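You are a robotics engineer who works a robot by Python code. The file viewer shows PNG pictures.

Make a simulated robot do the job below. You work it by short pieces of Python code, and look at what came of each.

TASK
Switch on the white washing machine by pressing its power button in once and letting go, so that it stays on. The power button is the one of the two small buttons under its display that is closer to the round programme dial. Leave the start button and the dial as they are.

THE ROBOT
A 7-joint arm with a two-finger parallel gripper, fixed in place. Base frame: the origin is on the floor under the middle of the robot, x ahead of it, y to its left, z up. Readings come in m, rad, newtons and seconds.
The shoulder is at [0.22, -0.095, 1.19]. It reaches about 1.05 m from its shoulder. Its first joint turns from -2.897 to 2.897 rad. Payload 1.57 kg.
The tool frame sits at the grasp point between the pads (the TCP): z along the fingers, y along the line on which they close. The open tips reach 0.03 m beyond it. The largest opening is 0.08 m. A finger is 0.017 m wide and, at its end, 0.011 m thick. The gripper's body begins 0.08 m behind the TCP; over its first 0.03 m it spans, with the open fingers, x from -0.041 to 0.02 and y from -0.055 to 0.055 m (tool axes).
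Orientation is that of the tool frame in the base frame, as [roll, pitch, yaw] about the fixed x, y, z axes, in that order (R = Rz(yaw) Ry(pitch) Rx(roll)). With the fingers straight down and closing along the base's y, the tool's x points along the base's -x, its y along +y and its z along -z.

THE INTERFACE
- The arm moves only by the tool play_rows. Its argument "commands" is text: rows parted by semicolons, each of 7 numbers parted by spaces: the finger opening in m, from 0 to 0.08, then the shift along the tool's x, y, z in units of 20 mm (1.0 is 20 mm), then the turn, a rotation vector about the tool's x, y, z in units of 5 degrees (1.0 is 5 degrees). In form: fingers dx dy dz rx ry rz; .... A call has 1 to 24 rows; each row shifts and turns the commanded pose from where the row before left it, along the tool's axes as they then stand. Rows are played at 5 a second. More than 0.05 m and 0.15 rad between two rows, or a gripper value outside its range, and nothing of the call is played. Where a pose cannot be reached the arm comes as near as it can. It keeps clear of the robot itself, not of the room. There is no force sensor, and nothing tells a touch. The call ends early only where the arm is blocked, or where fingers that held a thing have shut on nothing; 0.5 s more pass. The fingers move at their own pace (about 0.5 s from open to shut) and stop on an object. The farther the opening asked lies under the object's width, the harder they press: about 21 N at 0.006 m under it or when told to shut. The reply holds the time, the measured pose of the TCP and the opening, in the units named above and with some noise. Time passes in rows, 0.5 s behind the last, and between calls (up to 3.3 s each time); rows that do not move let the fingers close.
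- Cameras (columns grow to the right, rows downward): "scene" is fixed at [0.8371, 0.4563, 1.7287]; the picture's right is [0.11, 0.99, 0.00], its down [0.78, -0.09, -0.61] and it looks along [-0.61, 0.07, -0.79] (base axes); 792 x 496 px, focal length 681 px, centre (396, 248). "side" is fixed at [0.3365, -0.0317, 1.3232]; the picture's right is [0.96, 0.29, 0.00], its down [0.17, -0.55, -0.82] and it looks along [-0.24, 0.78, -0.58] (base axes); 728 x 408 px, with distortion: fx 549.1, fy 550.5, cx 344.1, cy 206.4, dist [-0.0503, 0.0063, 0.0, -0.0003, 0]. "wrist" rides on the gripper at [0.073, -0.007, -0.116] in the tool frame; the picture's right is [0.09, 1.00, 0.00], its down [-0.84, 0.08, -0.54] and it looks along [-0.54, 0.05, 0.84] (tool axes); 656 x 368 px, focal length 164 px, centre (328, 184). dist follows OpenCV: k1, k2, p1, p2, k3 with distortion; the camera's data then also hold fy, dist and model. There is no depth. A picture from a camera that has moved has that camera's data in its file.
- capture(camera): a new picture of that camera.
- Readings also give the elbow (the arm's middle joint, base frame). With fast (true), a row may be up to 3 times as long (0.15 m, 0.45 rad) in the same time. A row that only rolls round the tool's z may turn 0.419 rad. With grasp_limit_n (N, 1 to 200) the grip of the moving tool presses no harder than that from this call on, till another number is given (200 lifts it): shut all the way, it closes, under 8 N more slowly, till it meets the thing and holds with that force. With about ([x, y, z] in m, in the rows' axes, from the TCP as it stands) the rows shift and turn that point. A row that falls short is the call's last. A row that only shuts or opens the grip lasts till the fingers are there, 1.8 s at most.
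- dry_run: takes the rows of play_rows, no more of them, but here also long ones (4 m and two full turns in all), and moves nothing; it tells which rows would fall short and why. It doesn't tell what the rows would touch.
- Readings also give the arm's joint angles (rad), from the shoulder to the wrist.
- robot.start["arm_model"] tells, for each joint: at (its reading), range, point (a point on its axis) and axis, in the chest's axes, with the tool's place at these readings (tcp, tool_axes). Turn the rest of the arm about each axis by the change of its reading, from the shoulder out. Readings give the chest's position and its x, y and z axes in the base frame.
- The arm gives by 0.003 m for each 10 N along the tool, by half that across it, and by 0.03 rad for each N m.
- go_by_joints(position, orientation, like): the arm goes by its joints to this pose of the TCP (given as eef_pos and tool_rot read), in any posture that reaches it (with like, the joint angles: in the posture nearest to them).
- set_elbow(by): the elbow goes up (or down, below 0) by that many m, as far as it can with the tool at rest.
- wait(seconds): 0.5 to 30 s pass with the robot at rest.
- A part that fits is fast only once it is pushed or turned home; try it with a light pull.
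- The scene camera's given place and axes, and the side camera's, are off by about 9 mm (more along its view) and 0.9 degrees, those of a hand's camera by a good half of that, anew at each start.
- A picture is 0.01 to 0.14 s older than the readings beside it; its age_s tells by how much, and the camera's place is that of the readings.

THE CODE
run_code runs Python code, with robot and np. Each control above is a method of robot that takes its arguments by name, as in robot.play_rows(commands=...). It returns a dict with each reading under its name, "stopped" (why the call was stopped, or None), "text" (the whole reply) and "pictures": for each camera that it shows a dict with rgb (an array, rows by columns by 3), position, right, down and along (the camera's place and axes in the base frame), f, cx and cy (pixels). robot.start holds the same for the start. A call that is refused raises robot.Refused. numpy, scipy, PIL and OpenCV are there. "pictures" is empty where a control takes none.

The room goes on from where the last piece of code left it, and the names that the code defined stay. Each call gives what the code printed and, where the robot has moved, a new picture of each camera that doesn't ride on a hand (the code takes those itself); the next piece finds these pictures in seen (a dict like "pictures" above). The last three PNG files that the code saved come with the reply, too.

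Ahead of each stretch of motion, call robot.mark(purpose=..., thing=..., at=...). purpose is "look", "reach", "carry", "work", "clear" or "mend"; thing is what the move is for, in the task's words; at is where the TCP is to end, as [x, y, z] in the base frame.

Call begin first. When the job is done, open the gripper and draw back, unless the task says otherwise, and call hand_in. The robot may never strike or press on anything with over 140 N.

Request:
begin()

```text
The code runs in /workdir/runs/start0.
time: 0.0
eef_pos: [-0.0297, 0.4468, 0.9882]
tool_rot: [-3.142, -0.001, -3.141]
width: 0.08
joint angles: [-2.056, 0.735, -0.073, 1.723, -0.131, 0.799, 1.733]
elbow: [0.0752, 0.1911, 1.4868]
chest position: [0.2204, 0.0012, 1.1891]
chest axes: [[1.0, -0.0002, -0.0004], [0.0002, 1.0, -0.0007], [0.0004, 0.0007, 1.0]]
at 0 s; pictures: scene, side
```

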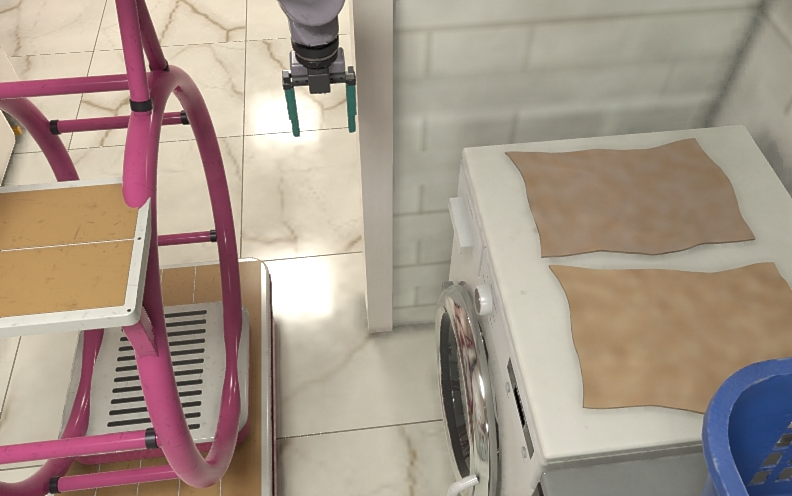

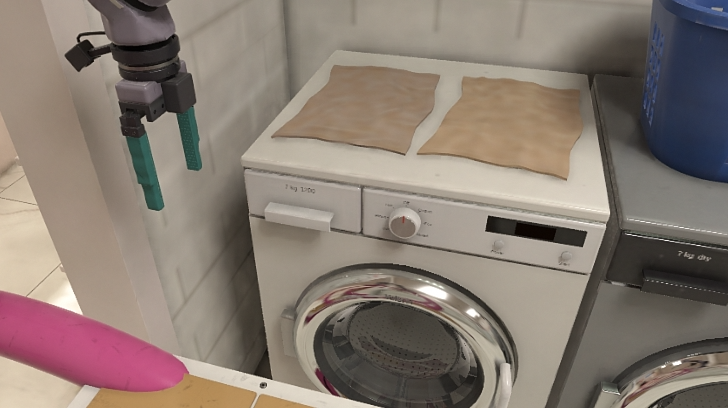

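```python
from PIL import Image
import cv2
s=robot.start
print({k:v for k,v in s.items() if k not in('pictures',)})
for c,p in s['pictures'].items():
    print(c,{k:v for k,v in p.items() if k!='rgb'})
def crop(p,box,z,name):
    im=Image.fromarray(p['rgb']).crop(box)
    im=im.resize((im.width*z,im.height*z),Image.BICUBIC); im.save(name)
crop(s['pictures']['side'],(370,180,620,290),5,'a.png')
crop(s['pictures']['scene'],(440,260,580,496),5,'b.png')
w=robot.capture(camera='wrist')
print(w['text'])
pw=w['pictures']['wrist']
print({k:v for k,v in pw.items() if k!='rgb'})
crop(pw,(0,0,656,368),2,'c.png')
```

```text
{'stopped': None, 'text': 'time: 0.0\neef_pos: [-0.0297, 0.4468, 0.9882]\ntool_rot: [-3.142, -0.001, -3.141]\nwidth: 0.08\njoint angles: [-2.056, 0.735, -0.073, 1.723, -0.131, 0.799, 1.733]\nelbow: [0.0752, 0.1911, 1.4868]\nchest position: [0.2204, 0.0012, 1.1891]\nchest axes: [[1.0, -0.0002, -0.0004], [0.0002, 1.0, -0.0007], [0.0004, 0.0007, 1.0]]', 'time': 0.0, 'eef_pos': [-0.0297, 0.4468, 0.9882], 'tool_rot': [-3.142, -0.001, -3.141], 'width': 0.08, 'joint angles': [-2.056, 0.735, -0.073, 1.723, -0.131, 0.799, 1.733], 'elbow': [0.0752, 0.1911, 1.4868], 'chest position': [0.2204, 0.0012, 1.1891], 'chest axes': [[1.0, -0.0002, -0.0004], [0.0002, 1.0, -0.0007], [0.0004, 0.0007, 1.0]], 'arm_model': {'at': [-2.05582, 0.73478, -0.07313, 1.72194, -0.13107, 0.79988, 1.73346], 'range': [[-2.86234, 2.86234], [-1.46608, 2.05949], [-2.56563, 2.56563], [0.03491, 2.56563], [-2.86234, 2.86234], [-2.86234, 2.86234], [-3.00197, 3.00197]], 'point': [[-0.0004, -0.0957, -0.1495], [-0.0005, -0.0958, 0.0005], [-0.0413, -0.0185, 0.0973], [-0.1478, 0.1897, 0.296], [-0.1904, 0.2907, 0.2264], [-0.2506, 0.4459, 0.024], [-0.2506, 0.4459, -0.046]], 'axis': [[0.0004, 0.0007, -1.0], [-0.8846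, -0.4663, -0.0007], [-0.3129, 0.5926, 0.7423], [-0.9076, -0.417, -0.0497], [-0.2298, 0.5921, -0.7724], [-0.8543, -0.1398, -0.5006], [0.0004, 0.0006, -1.0]], 'slides': [False, False, False, False, False, False, False], 'tcp': [-0.2505, 0.446, -0.201], 'tool_axes': [[-1.0, 0.0002, -0.0004], [0.0002, 1.0, 0.0006], [0.0004, 0.0006, -1.0]]}}
scene {'position': array([0.8371, 0.4563, 1.7287]), 'right': array([0.1121, 0.9937, 0.    ]), 'down': array([ 0.7845, -0.0885, -0.6137]), 'along': array([-0.6099,  0.0688, -0.7895]), 'f': 681.4, 'cx': 396.0, 'cy': 248.0, 'age_s': 0.096}
wrist {'position': array([-0.1011,  0.4405,  1.1046]), 'right': array([-9.130e-02,  9.958e-01, -3.000e-04]), 'down': array([0.8372, 0.0768, 0.5416]), 'along': array([ 0.5394,  0.0493, -0.8406]), 'f': 164.4, 'cx': 328.0, 'cy': 184.0, 'age_s': 0.024}
side {'position': array([ 0.3365, -0.0317,  1.3232]), 'right': array([0.9575, 0.2884, 0.    ]), 'down': array([ 0.1663, -0.5521, -0.817 ]), 'along': array([-0.2357,  0.7823, -0.5766]), 'f': 549.1, 'cx': 344.1, 'cy': 206.4, 'fy': 550.5, 'dist': array([-0.0503,  0.0063,  0.    , -0.0003,  0.    ]), 'model': 'radial', 'age_s': 0.102}
taken
{'position': array([-0.1011,  0.4405,  1.1046]), 'right': array([-9.130e-02,  9.958e-01, -3.000e-04]), 'down': array([0.8372, 0.0768, 0.5416]), 'along': array([ 0.5394,  0.0493, -0.8406]), 'f': 164.4, 'cx': 328.0, 'cy': 184.0, 'age_s': 0.024}
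at 0 s; pictures: a.png, b.png, c.png
```

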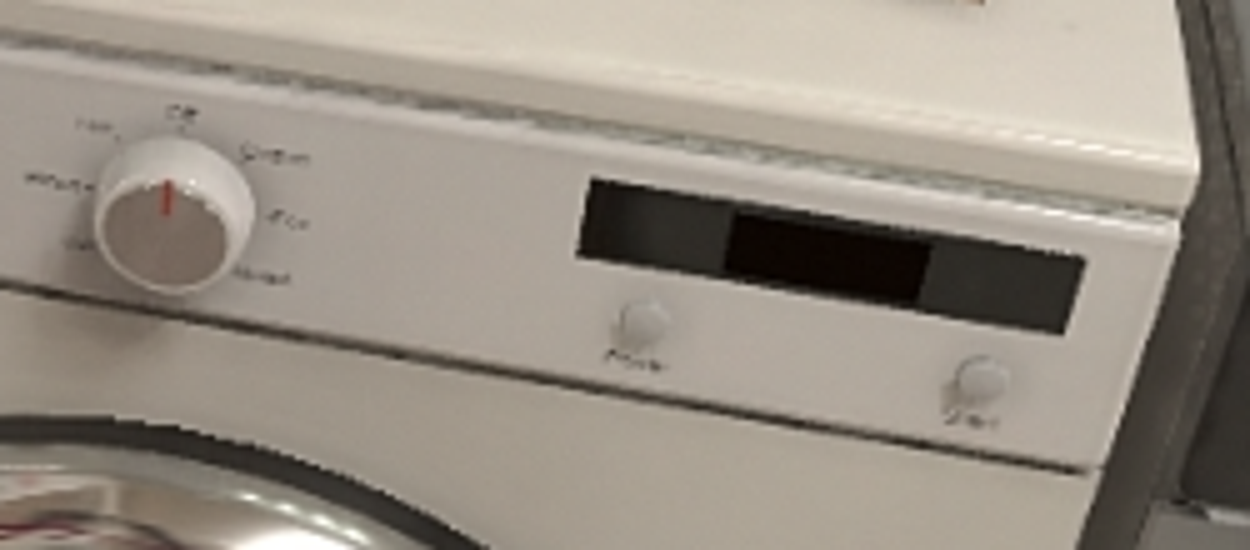

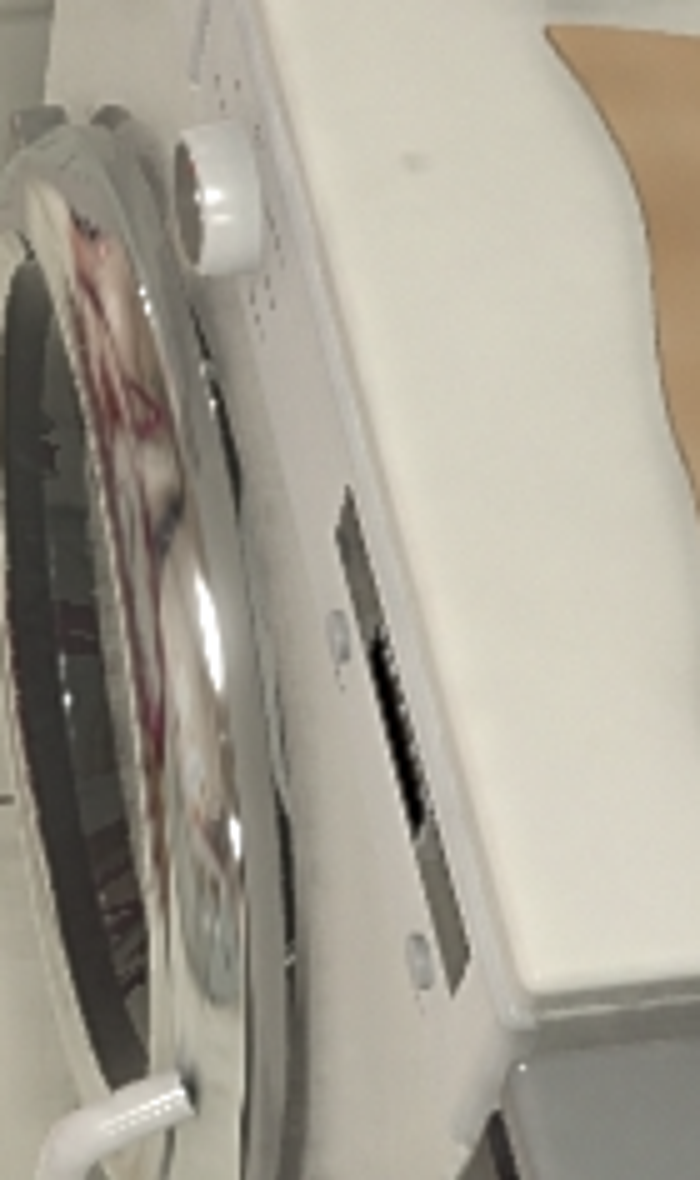

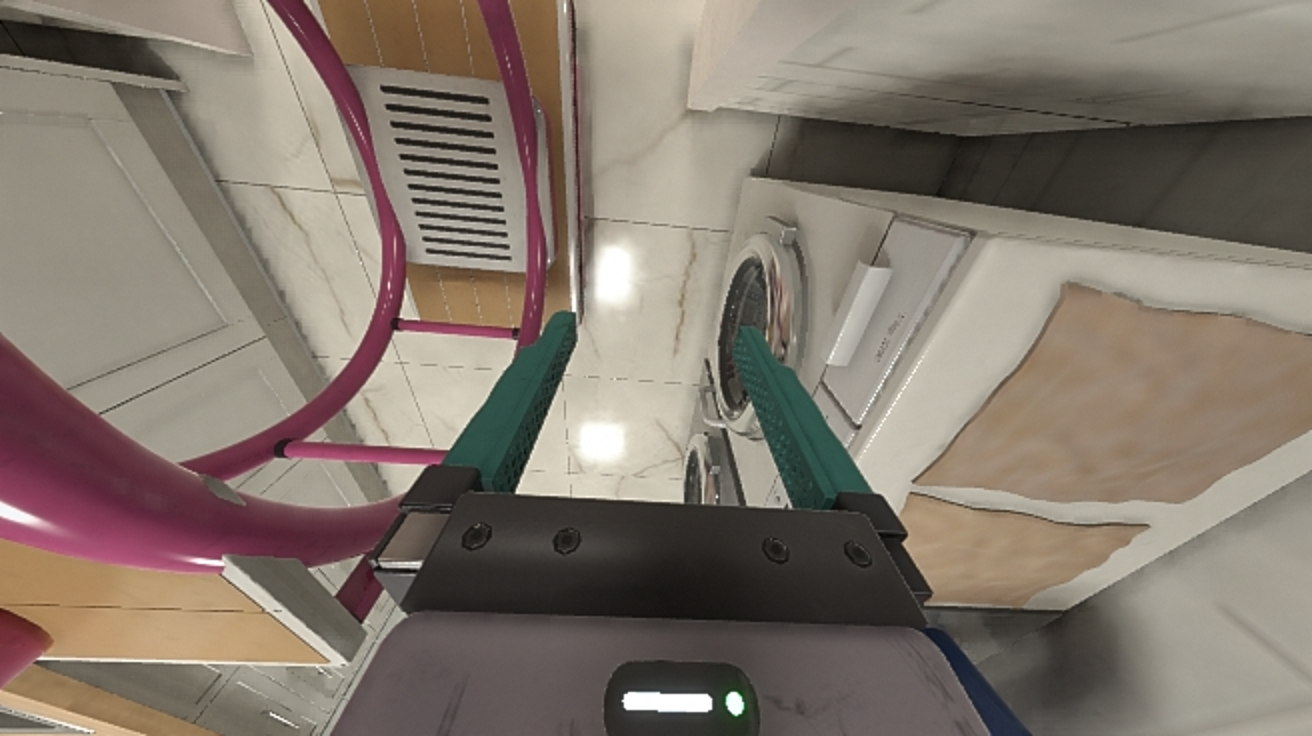

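```python
def ray(p,uv):
    u,v=uv
    if 'dist' in p:
        K=np.array([[p['f'],0,p['cx']],[0,p['fy'],p['cy']],[0,0,1]])
        x,y=cv2.undistortPoints(np.array([[[u,v]]],float),K,np.array(p['dist'])).ravel()
    else:
        x,y=(u-p['cx'])/p['f'],(v-p['cy'])/p['f']
    d=x*np.array(p['right'])+y*np.array(p['down'])+np.array(p['along'])
    return np.array(p['position']),d/np.linalg.norm(d)
def proj(p,X):
    d=np.array(X)-p['position']; x=d@p['right']/(d@p['along']); y=d@p['down']/(d@p['along'])
    if 'dist' in p:
        k1,k2,p1,p2,k3=p['dist']; r=x*x+y*y; f=1+k1*r+k2*r*r
        x,y=x*f+2*p1*x*y+p2*(r+2*x*x),y*f+p1*(r+2*y*y)+2*p2*x*y
    return np.array([p['cx']+p['f']*x,p['cy']+p.get('fy',p['f'])*y])
def tri(*rs):
    A=np.zeros((3,3));b=np.zeros(3)
    for o,d in rs:
        M=np.eye(3)-np.outer(d,d);A+=M;b+=M@o
    X=np.linalg.solve(A,b)
    return X,[float(np.linalg.norm(np.cross(X-o,d))) for o,d in rs]
sc=s['pictures']['scene'];sd=s['pictures']['side']
A=lambda x,y:(370+x/5-.5,180+y/5-.5)
B=lambda x,y:(440+x/5-.5,260+y/5-.5)
pts={'power':(A(643,326),B(334,637)),'start':(A(981,383),B(415,962)),'dial':(A(163,236),B(188,202)),
'dispTL':(A(591,177),B(348,484)),'dispBL':(A(576,257),B(335,533)),'dispTR':(A(1086,257),B(470,950)),'dispBR':(A(1064,336),B(453,998)),
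'topFR':(A(1198,165),B(528,985)),'topFL':((242,157),(463,149)),'topBL':((336,50),(746,126))}
for k,(a,b) in pts.items():
    X,e=tri(ray(sd,a),ray(sc,b)); print(k,X.round(4),np.round(e,4))
for y in(-.045,.045):
    X=np.array(s['eef_pos'])+[0,y,-.03]
    print(proj(sc,X),proj(sd,X),proj(pw,X))
crop(sd,(50,0,250,230),5,'a.png');crop(sc,(260,0,400,160),6,'b.png')
```

```text
power [0.3802 0.6803 0.7722] [0.0053 0.0053]
start [0.4836 0.6823 0.7719] [0.0054 0.0054]
dial [0.2279 0.6612 0.7887] [0.0051 0.0051]
dispTL [0.3558 0.6829 0.8237] [0.005 0.005]
dispBL [0.3557 0.683  0.7926] [0.005 0.005]
dispTR [0.5017 0.6854 0.8236] [0.0045 0.0045]
dispBR [0.5031 0.6854 0.7931] [0.005 0.005]
topFR [0.5251 0.6898 0.8589] [0.005 0.005]
topFL [-0.0532  0.68    0.8599] [0.0042 0.0042]
topBL [-0.0583  1.2224  0.8583] [0.0057 0.0057]
[305.00913014 126.34276057] [150.43304282 204.65370933] [281.65394777 160.84742233]
[358.98695582 122.2406067 ] [189.49836118 166.25452801] [372.68953478 168.39778677]
at 0 s; pictures: a.png, b.png
```

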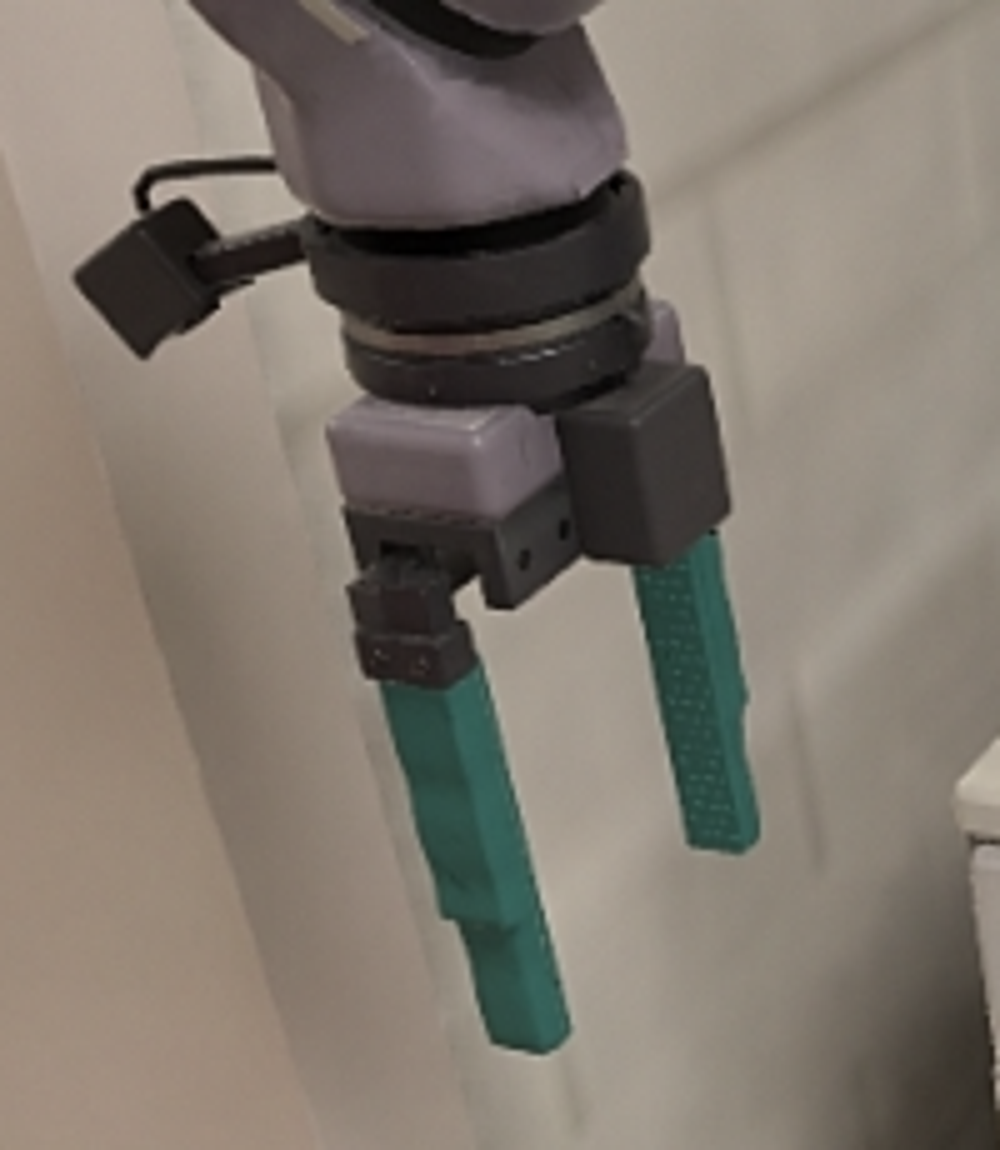

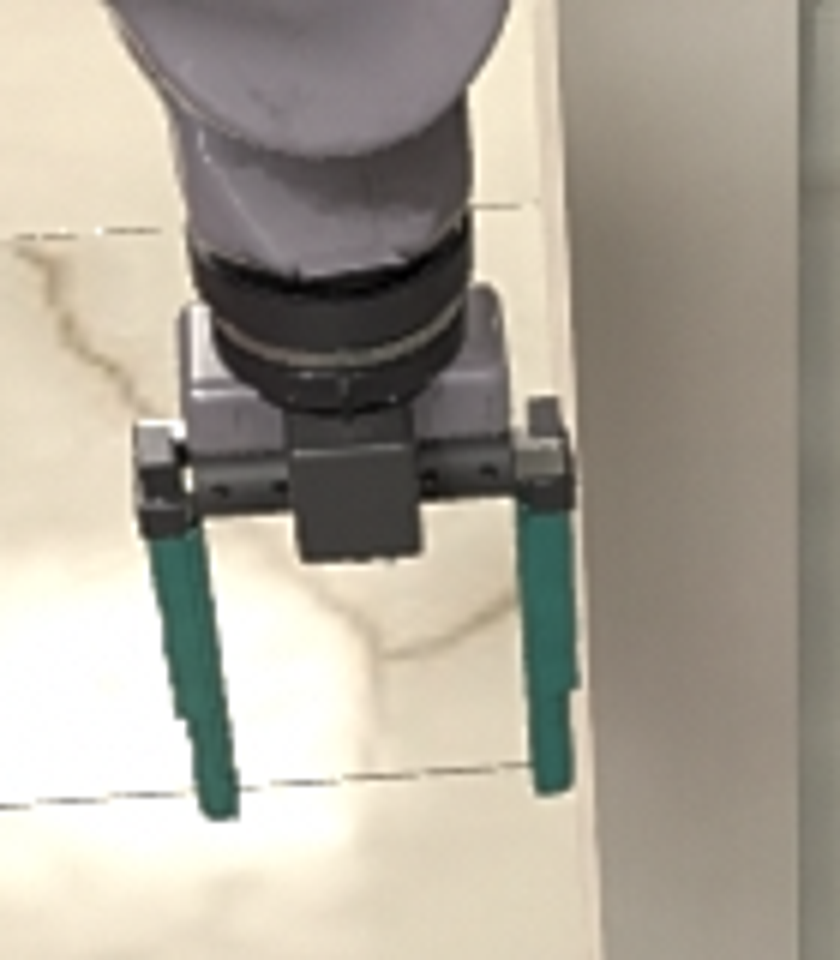

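```python
from scipy.spatial.transform import Rotation as Ro, Slerp
from scipy.optimize import least_squares
def adj(p,d):
    q=dict(p);R=Ro.from_rotvec(d[3:]).as_matrix()
    q['position']=p['position']+d[:3]
    for k in('right','down','along'):q[k]=R@p[k]
    return q
P0=np.array(s['eef_pos'])
known=[(P0+[0,-.0455,-.03],(155,206.5),(296,134.5)),(P0+[0,.0455,-.03],(194.2,167),(351.7,130.5))]
def calib(known,pts):
    def res(d):
        a,b=adj(sd,d[:6]),adj(sc,d[6:]);r=list(d/np.tile([.006]*3+[.01]*3,2))
        for X,ua,ub in known:
            if ua is not None:r+=list((proj(a,X)-ua)/1.)
            if ub is not None:r+=list((proj(b,X)-ub)/1.)
        for k,(ua,ub) in pts.items():
            X,_=tri(ray(a,ua),ray(b,ub)); w=2 if k.startswith('top') else .6
            r+=list((proj(a,X)-ua)/w)+list((proj(b,X)-ub)/w)
        return r
    o=least_squares(res,np.zeros(12));print(o.x.round(4),o.cost)
    return adj(sd,o.x[:6]),adj(sc,o.x[6:])
sd2,sc2=calib(known,pts)
for k,(a,b) in {**pts,'pinkend':((180,372),(135,200)),'doorhandle':((505,366),(476,479))}.items():
    X,e=tri(ray(sd2,a),ray(sc2,b)); print(k,X.round(4),np.round(e,4))
def rows_from(p,R,poses,g):
    out=[]
    for i,(q,Q) in enumerate(poses):
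        d=R.T@(q-p)/.02; r=Ro.from_matrix(R.T@Q).as_rotvec()/np.radians(5)
        gi=g[i] if hasattr(g,'__len__') else g
        out.append(' '.join(f'{v:.4f}' for v in [gi,*d,*r])); p,R=q,Q
    return '; '.join(out)
def path(p,R,q,Q,n):
    sl=Slerp([0,1],Ro.from_matrix([R,Q])); t=np.arange(1,n+1)/n; u=np.clip(.7*(3*t*t-2*t**3)+.3*t,0,1)
    return [(p+(q-p)*k,sl(k).as_matrix()) for k in u]
R0=Ro.from_euler('xyz',s['tool_rot']).as_matrix()
def Rpress(a):
    a=np.radians(a);z=np.array([0,np.cos(a),-np.sin(a)]);x=np.array([-1.,0,0]);return np.c_[x,np.cross(z,x),z]
for a in(0,10,20):
    Q=Rpress(a)
    for y in(.62,.69):
        tip=np.array([.373,y,.772])
        print(a,y,robot.dry_run(commands=rows_from(P0,R0,path(P0,R0,tip-.03*Q[:,2],Q,18),0))['text'])
```

```text
[-0.0031  0.0001  0.0011 -0.0009  0.0029  0.0027 -0.002   0.0031  0.0013
  0.0079  0.0086 -0.0061] 2.2305259292894677
power [0.3701 0.6944 0.7654] [0. 0.]
start [0.4751 0.6953 0.7657] [0.0003 0.0003]
dial [0.2149 0.6768 0.7811] [0.0002 0.0002]
dispTL [0.3456 0.6971 0.8177] [0. 0.]
dispBL [0.3454 0.6974 0.786 ] [0.0002 0.0002]
dispTR [0.4937 0.698  0.8183] [0.0003 0.0003]
dispBR [0.495  0.6982 0.7873] [0.0001 0.0001]
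topFR [0.5176 0.702  0.8541] [0.0004 0.0004]
topFL [-0.074   0.6992  0.8517] [0.0005 0.0005]
topBL [-0.0802  1.2553  0.8503] [0.0011 0.0011]
pinkend [0.1457 0.1726 1.0091] [0.0045 0.0045]
doorhandle [0.4237 0.6606 0.5229] [0.0004 0.0004]
0 0.62 every row is in reach
0 0.69 every row is in reach
10 0.62 every row is in reach
10 0.69 every row is in reach
20 0.62 every row is in reach
20 0.69 every row is in reach
at 0 s; pictures: scene, side
```

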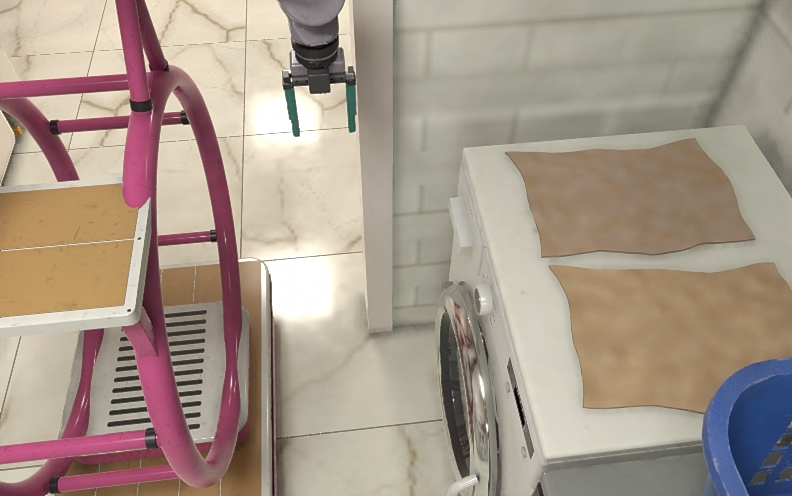

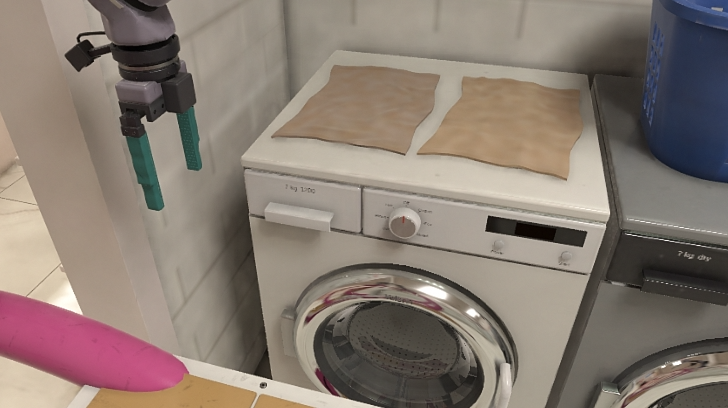

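```python
Q=Rpress(0); P1=np.array([.370,.605,.766])
robot.mark(purpose='reach',thing='power button of the white washing machine',at=P1.tolist())
r=robot.play_rows(commands=rows_from(P0,R0,path(P0,R0,P1,Q,16),0))
print(r['text'],r['stopped'])
w1=robot.capture(camera='wrist')['pictures']['wrist']
print({k:v for k,v in w1.items() if k!='rgb'})
print(proj(w1,[.370,.694,.765]))
crop(w1,(0,0,656,368),2,'a.png');crop(w1,(260,80,400,220),7,'b.png')
```

```text
time: 4.5
eef_pos: [0.3698, 0.6053, 0.767]
tool_rot: [1.572, 0.0, 3.14]
width: 0.0
joint angles: [-1.398, 1.58, -0.157, 1.517, 0.435, -1.885, 2.335]
elbow: [0.2992, 0.3343, 1.1445]
joints allow a turn about the tool's z of: [1.92, -2.618]
chest position: [0.2208, 0.0015, 1.1891]
chest axes: [[1.0, 0.0, -0.0007], [0.0, 1.0, -0.0009], [0.0007, 0.0009, 1.0]] None
{'position': array([0.2977, 0.4893, 0.7609]), 'right': array([-0.0915, -0.0015,  0.9958]), 'down': array([ 0.8371, -0.5418,  0.076 ]), 'along': array([0.5394, 0.8406, 0.0508]), 'f': 164.4, 'cx': 328.0, 'cy': 184.0, 'age_s': 0.044}
[325.79034927 145.03742538]
at 4 s; pictures: scene, side, a.png, b.png
```

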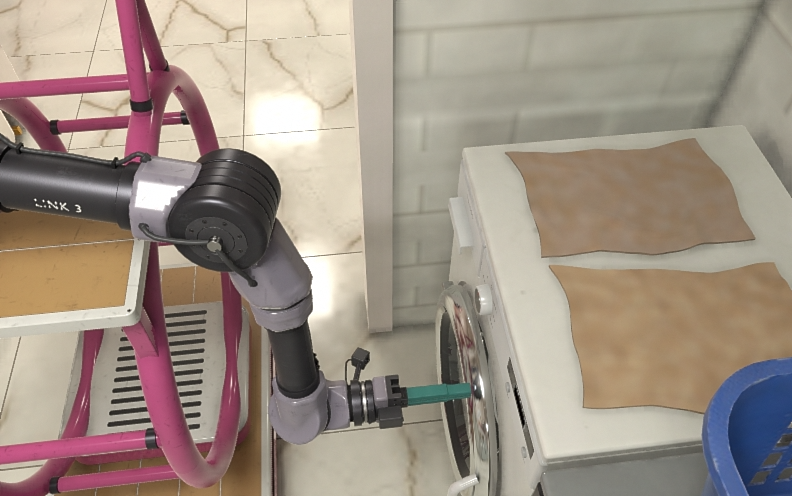

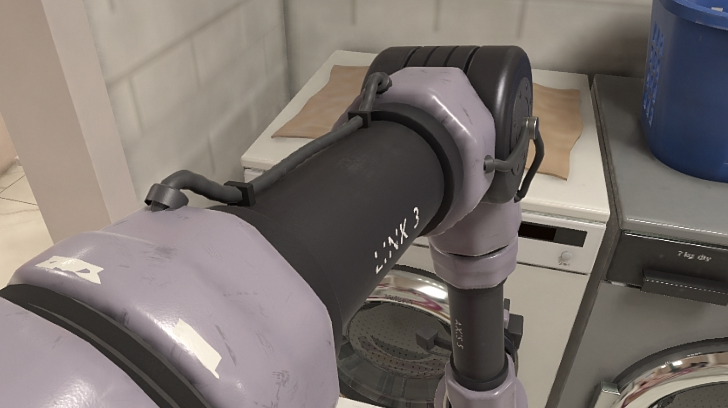

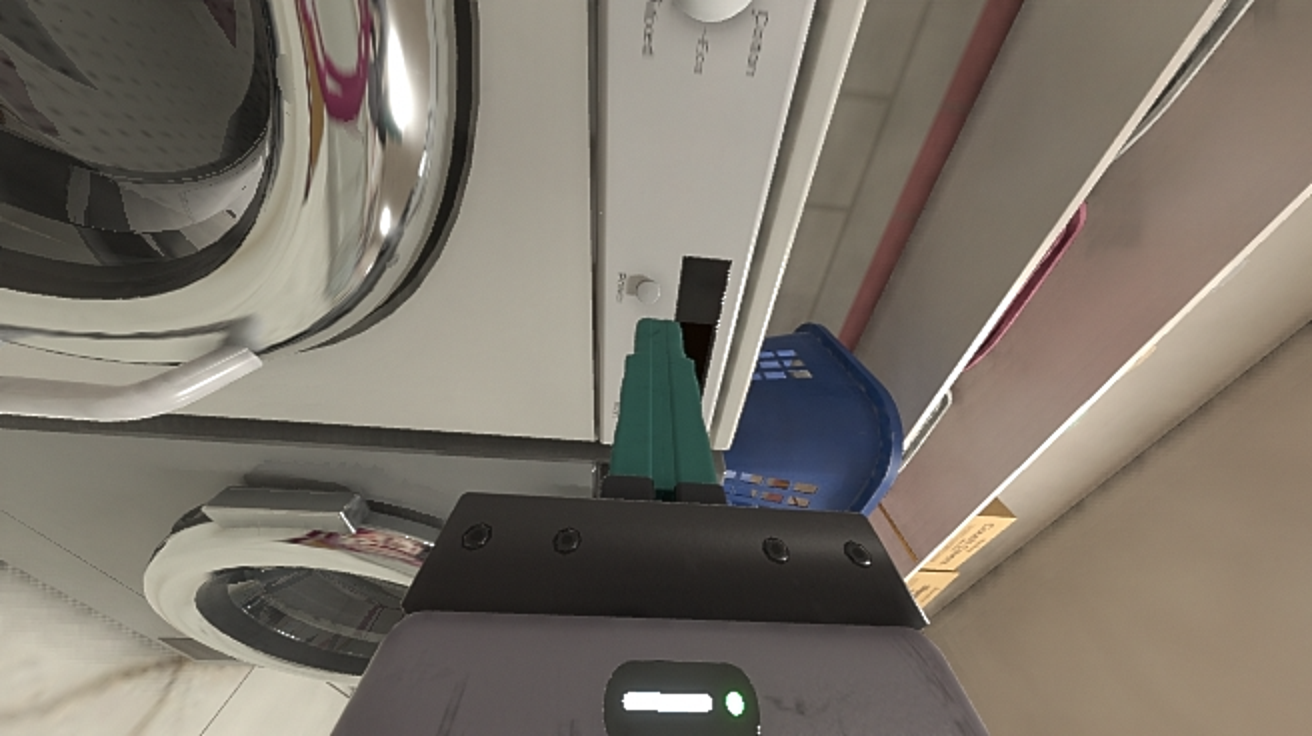

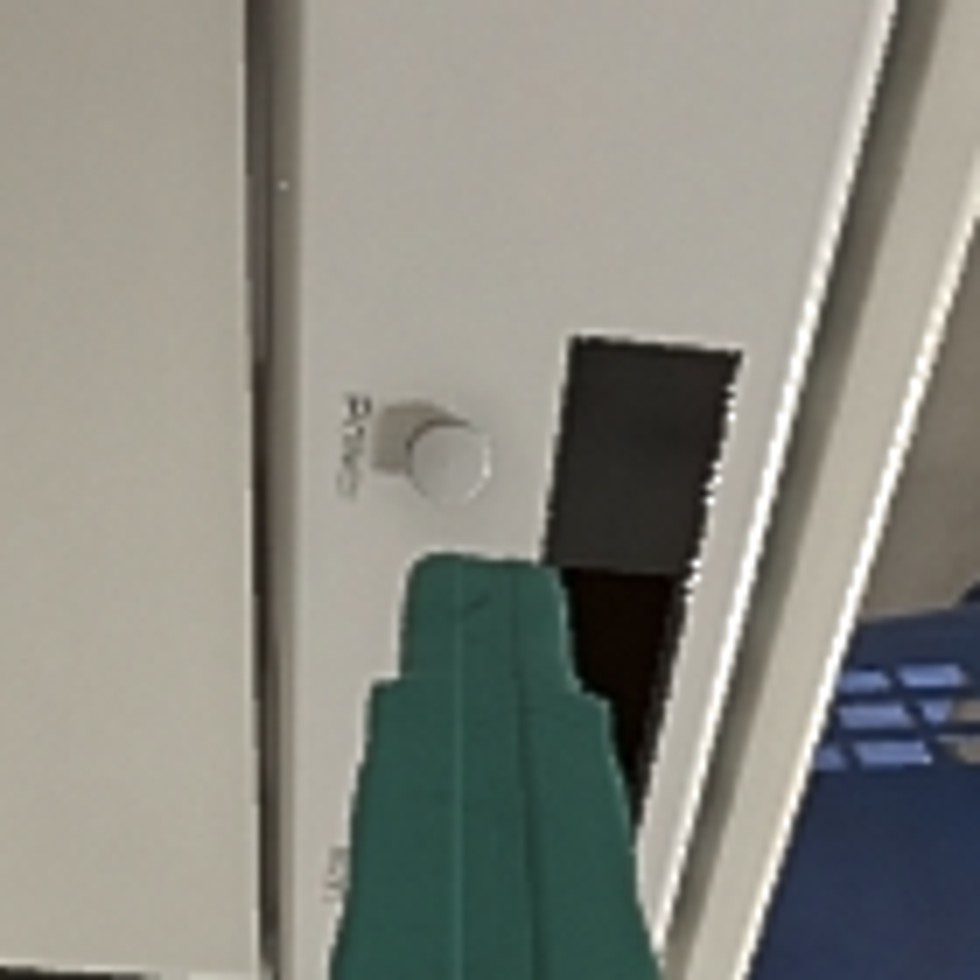

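```python
P=np.array(r['eef_pos']);R=Ro.from_euler('xyz',r['tool_rot']).as_matrix()
T=lambda v:P+R@np.array(v)
C=lambda x,y:(260+x/7-.5,80+y/7-.5)
print('tip edge wrist pred',proj(w1,T([.0085,0,.03])),proj(w1,T([.0085,-.011,.03])),proj(w1,T([.0085,.011,.03])),'obs',C(487,557),C(412,552),C(562,564))
print('button obs',C(449,463))
for v in([0,0,.03],[.0085,.011,.03],[-.0085,.011,.03],[-.0085,-.011,.03]):print(v,proj(sc2,T(v)))
ims=[robot.capture(camera='scene')['pictures']['scene']['rgb'].astype(float) for i in range(4)]
sc_pre={'rgb':np.mean(ims,0).astype(np.uint8)}
crop(sc_pre,(440,355,540,425),12,'a.png')
print(tri(ray(w1,C(449,463)),ray(sc2,pts['power'][1]),ray(sd2,pts['power'][0])))
print(tri(ray(w1,C(449,463)),ray(sc2,pts['power'][1])))
```

```text
tip edge wrist pred [327.99543341 157.49845662] [316.51135769 156.53316443] [339.39663094 158.4567825 ] obs (329.07142857142856, 159.07142857142856) (318.35714285714283, 158.35714285714286) (339.7857142857143, 160.07142857142856)
button obs (323.6428571428571, 145.64285714285714)
[0, 0, 0.03] [468.96511589 390.23124178]
[0.0085, 0.011, 0.03] [468.61500414 381.9733103 ]
[-0.0085, 0.011, 0.03] [470.64290559 391.98449493]
[-0.0085, -0.011, 0.03] [469.31299139 398.43642795]
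(array([0.37027045, 0.69511191, 0.76354098]), [0.0016498586294684094, 0.0010093027752481375, 0.001110184156767399])
(array([0.37014085, 0.69456566, 0.76287478]), [0.0011860612335239564, 0.0011860612335239523])
at 4 s; pictures: a.png
```

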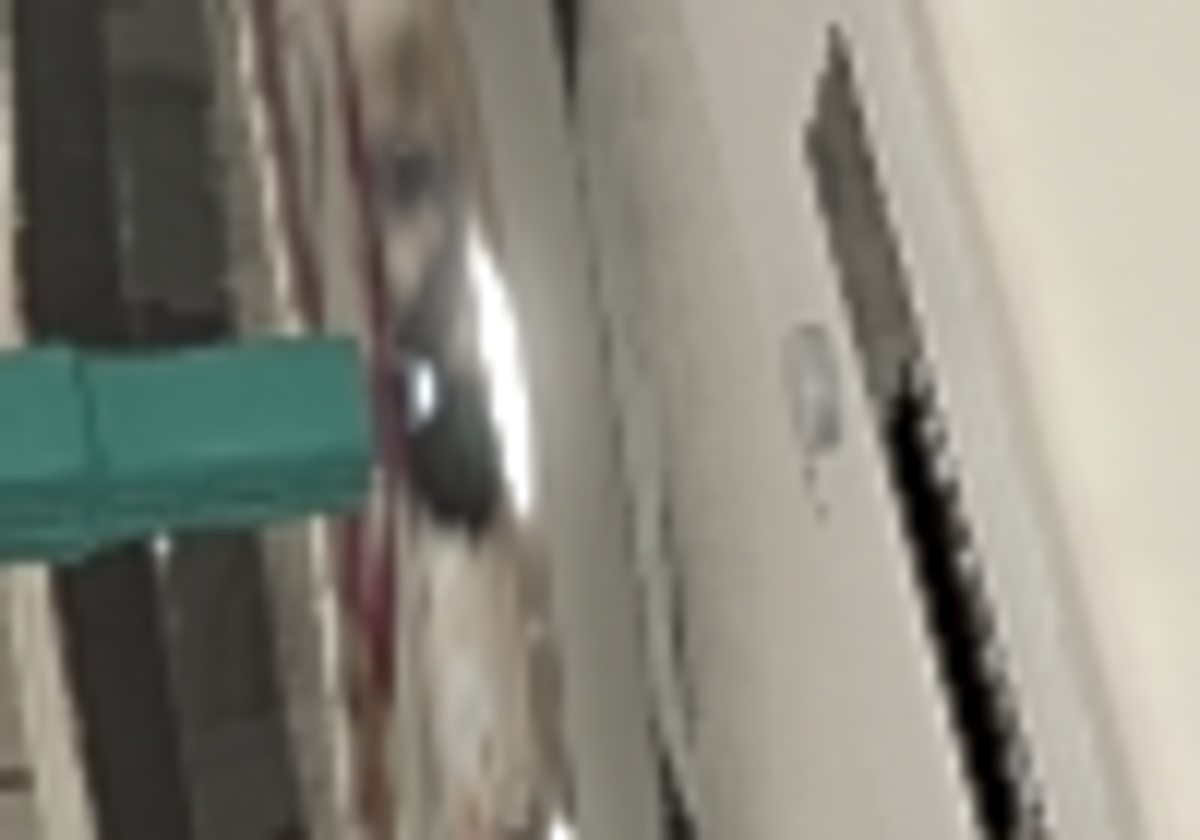

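```python
ys=[.615,.630,.644,.654,.660,.6635,.666,.668,.6695]
zs=[.766,.7642,.763,.7625]+[.7625]*5
poses=[(np.array([.3695,y,z]),Q) for y,z in zip(ys,zs)]
robot.mark(purpose='work',thing='power button of the white washing machine',at=poses[-1][0].tolist())
r=robot.play_rows(commands=rows_from(P,Q,poses,0))
print(r['text'],r['stopped'])
w2=robot.capture(camera='wrist')['pictures']['wrist']
crop(w2,(260,90,420,230),7,'b.png')
crop(robot.capture(camera='scene')['pictures']['scene'],(460,355,560,445),10,'a.png')
crop(robot.capture(camera='side')['pictures']['side'],(470,190,620,290),6,'c.png')
```

```text
time: 6.4
eef_pos: [0.3696, 0.6633, 0.762]
tool_rot: [1.568, 0.001, 3.141]
width: 0.0
joint angles: [-1.442, 1.63, -0.199, 1.309, 0.389, -1.674, 2.295]
elbow: [0.2837, 0.3318, 1.1231]
joints allow a turn about the tool's z of: [1.92, -2.618]
chest position: [0.221, 0.0004, 1.1894]
chest axes: [[1.0, -0.0001, -0.0006], [0.0001, 1.0, -0.0003], [0.0006, 0.0003, 1.0]] None
at 6 s; pictures: scene, side, b.png, a.png, c.png
```

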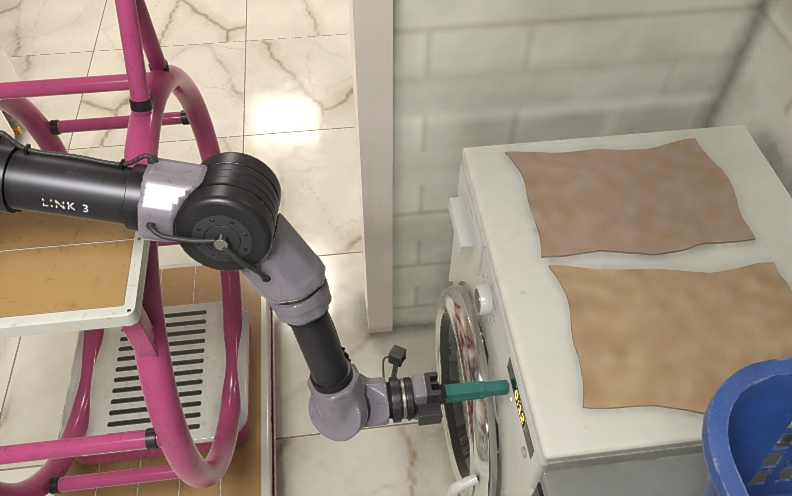

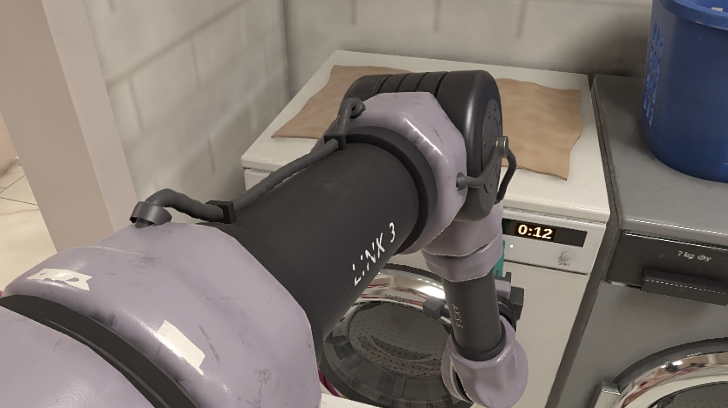

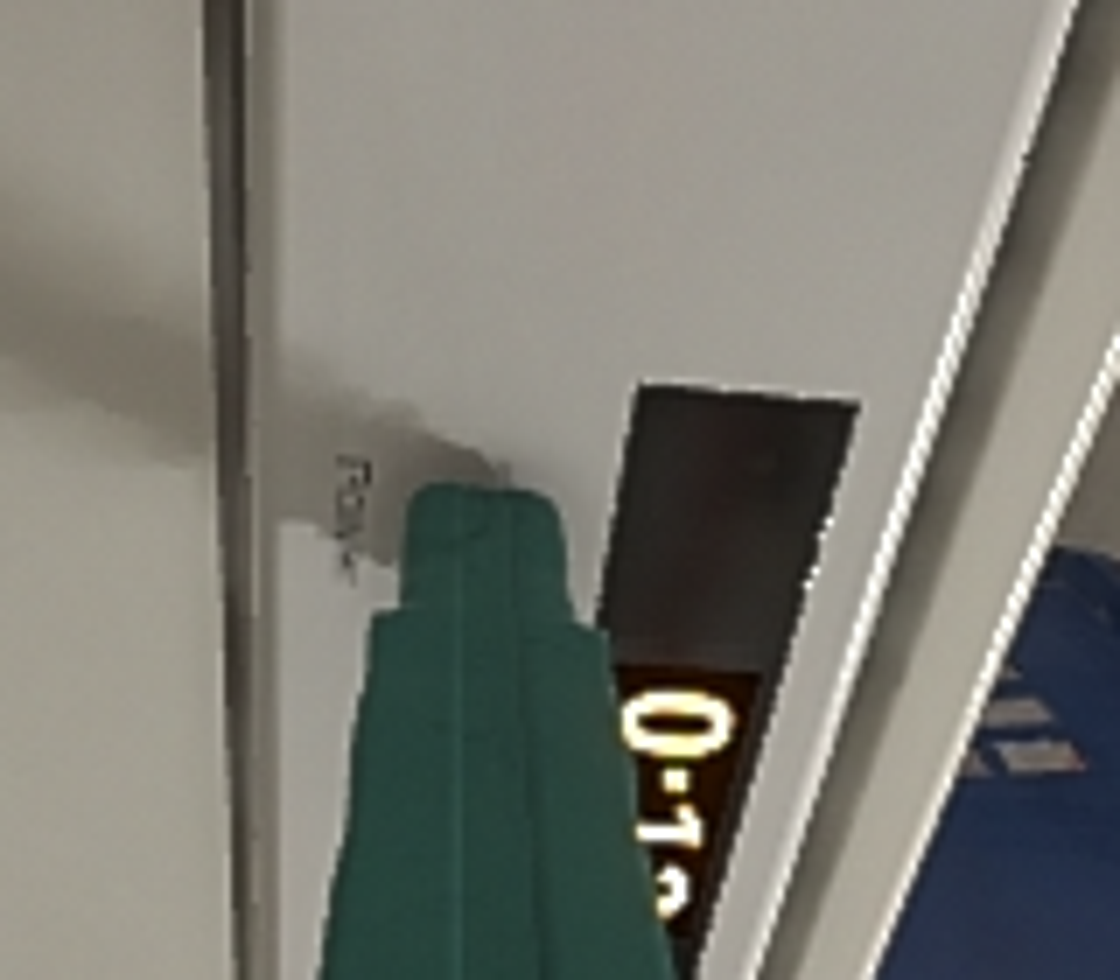

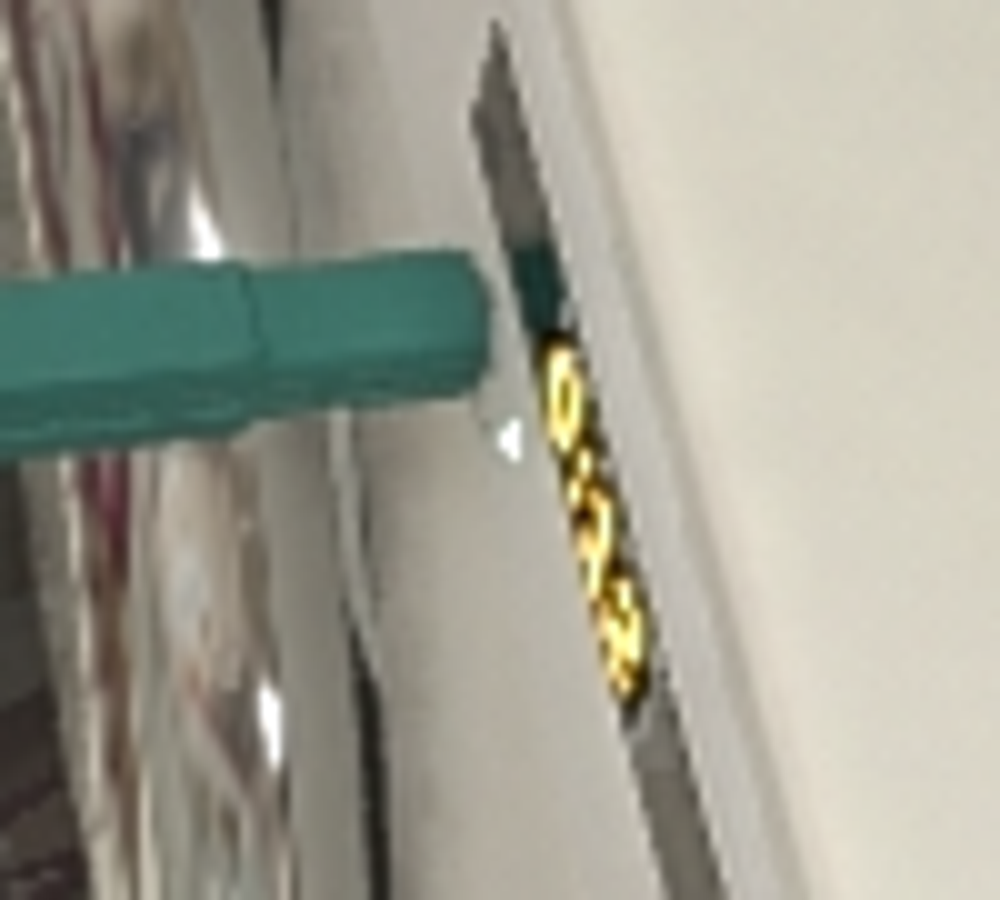

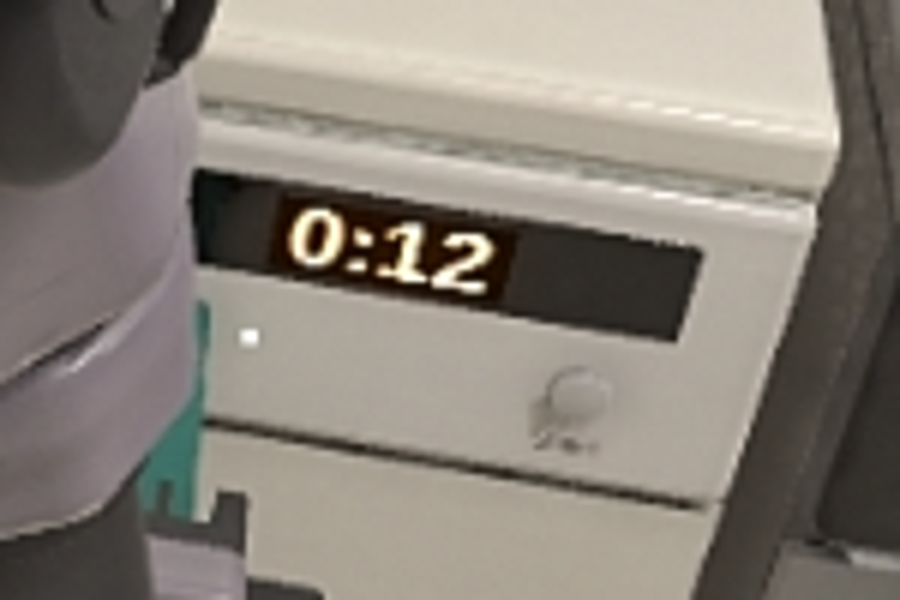

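```python
Pc=poses[-1][0]
ys=[.660,.645,.625,.603,.583,.568,.560]
back=[(np.array([.3695,y,.7625]),Q) for y in ys]
cmd=rows_from(Pc,Q,back,[0,0,0,.08,.08,.08,.08])
robot.mark(purpose='clear',thing='power button of the white washing machine',at=back[-1][0].tolist())
r=robot.play_rows(commands=cmd)
print(r['text'],r['stopped'])
crop(robot.capture(camera='wrist')['pictures']['wrist'],(220,0,440,250),4,'b.png')
crop(robot.capture(camera='scene')['pictures']['scene'],(440,260,580,496),4,'a.png')
```

```text
time: 8.3
eef_pos: [0.3694, 0.558, 0.7607]
tool_rot: [1.57, 0.001, 3.141]
width: 0.0799
joint angles: [-1.342, 1.576, -0.112, 1.627, 0.454, -2.037, 2.346]
elbow: [0.3223, 0.3254, 1.1484]
joints allow a turn about the tool's z of: [1.92, -2.793]
chest position: [0.2219, 0.0018, 1.1888]
chest axes: [[1.0, 0.0, -0.0008], [0.0, 1.0, -0.0008], [0.0008, 0.0008, 1.0]] None
at 8 s; pictures: scene, side, b.png, a.png
```

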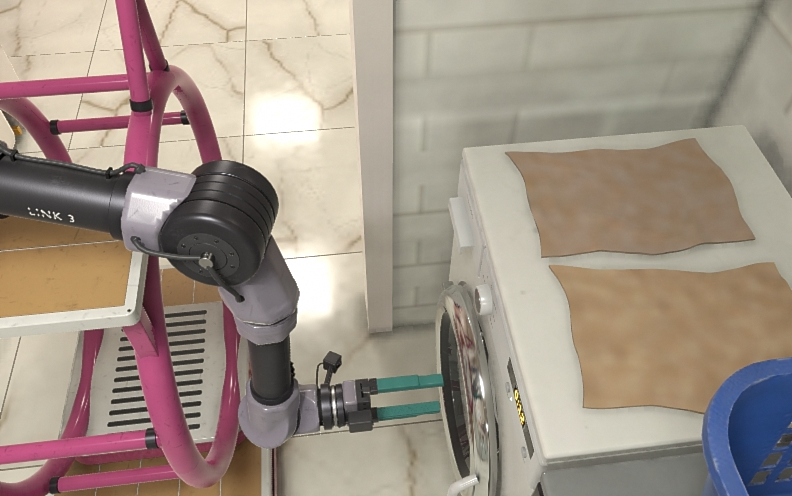

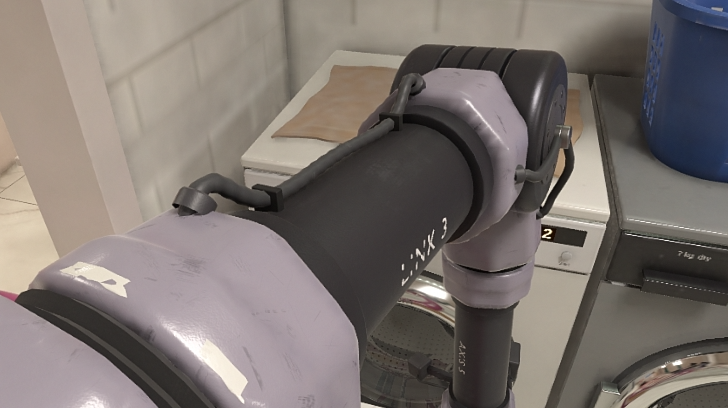

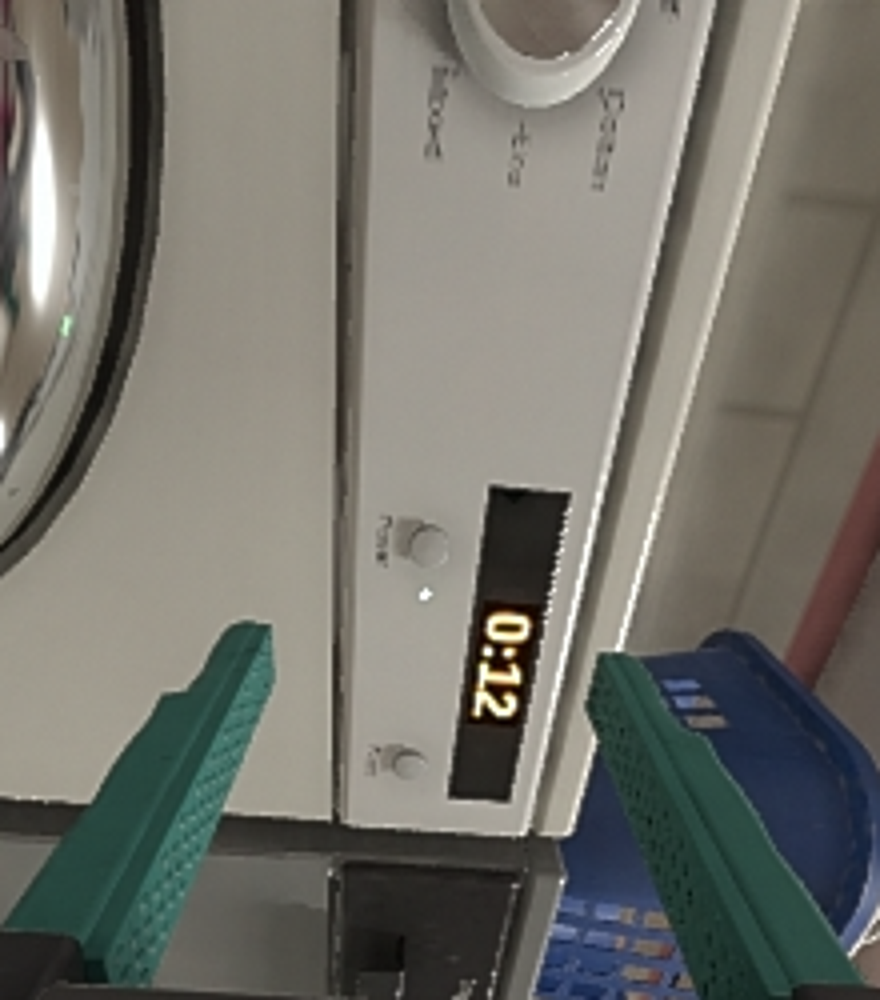

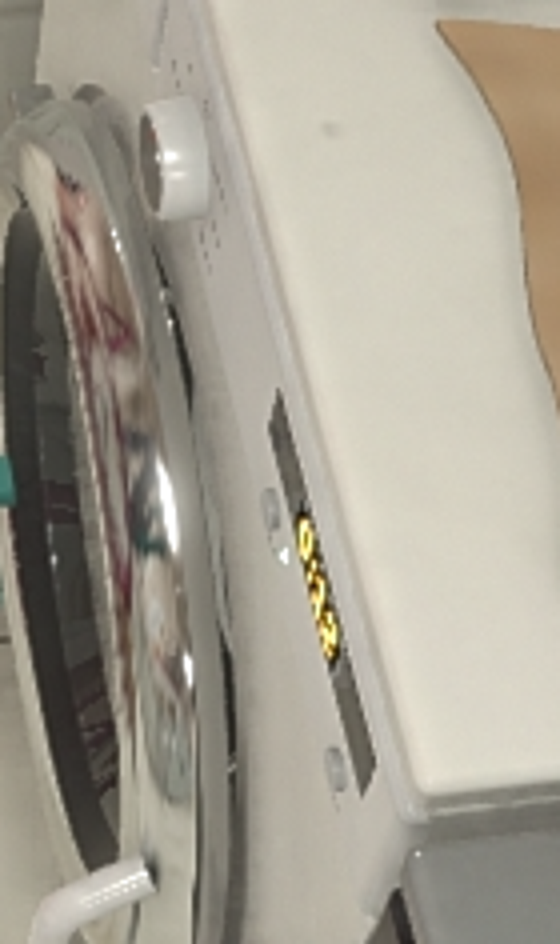

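Request:
hand_in()

```text
Handed in.
```

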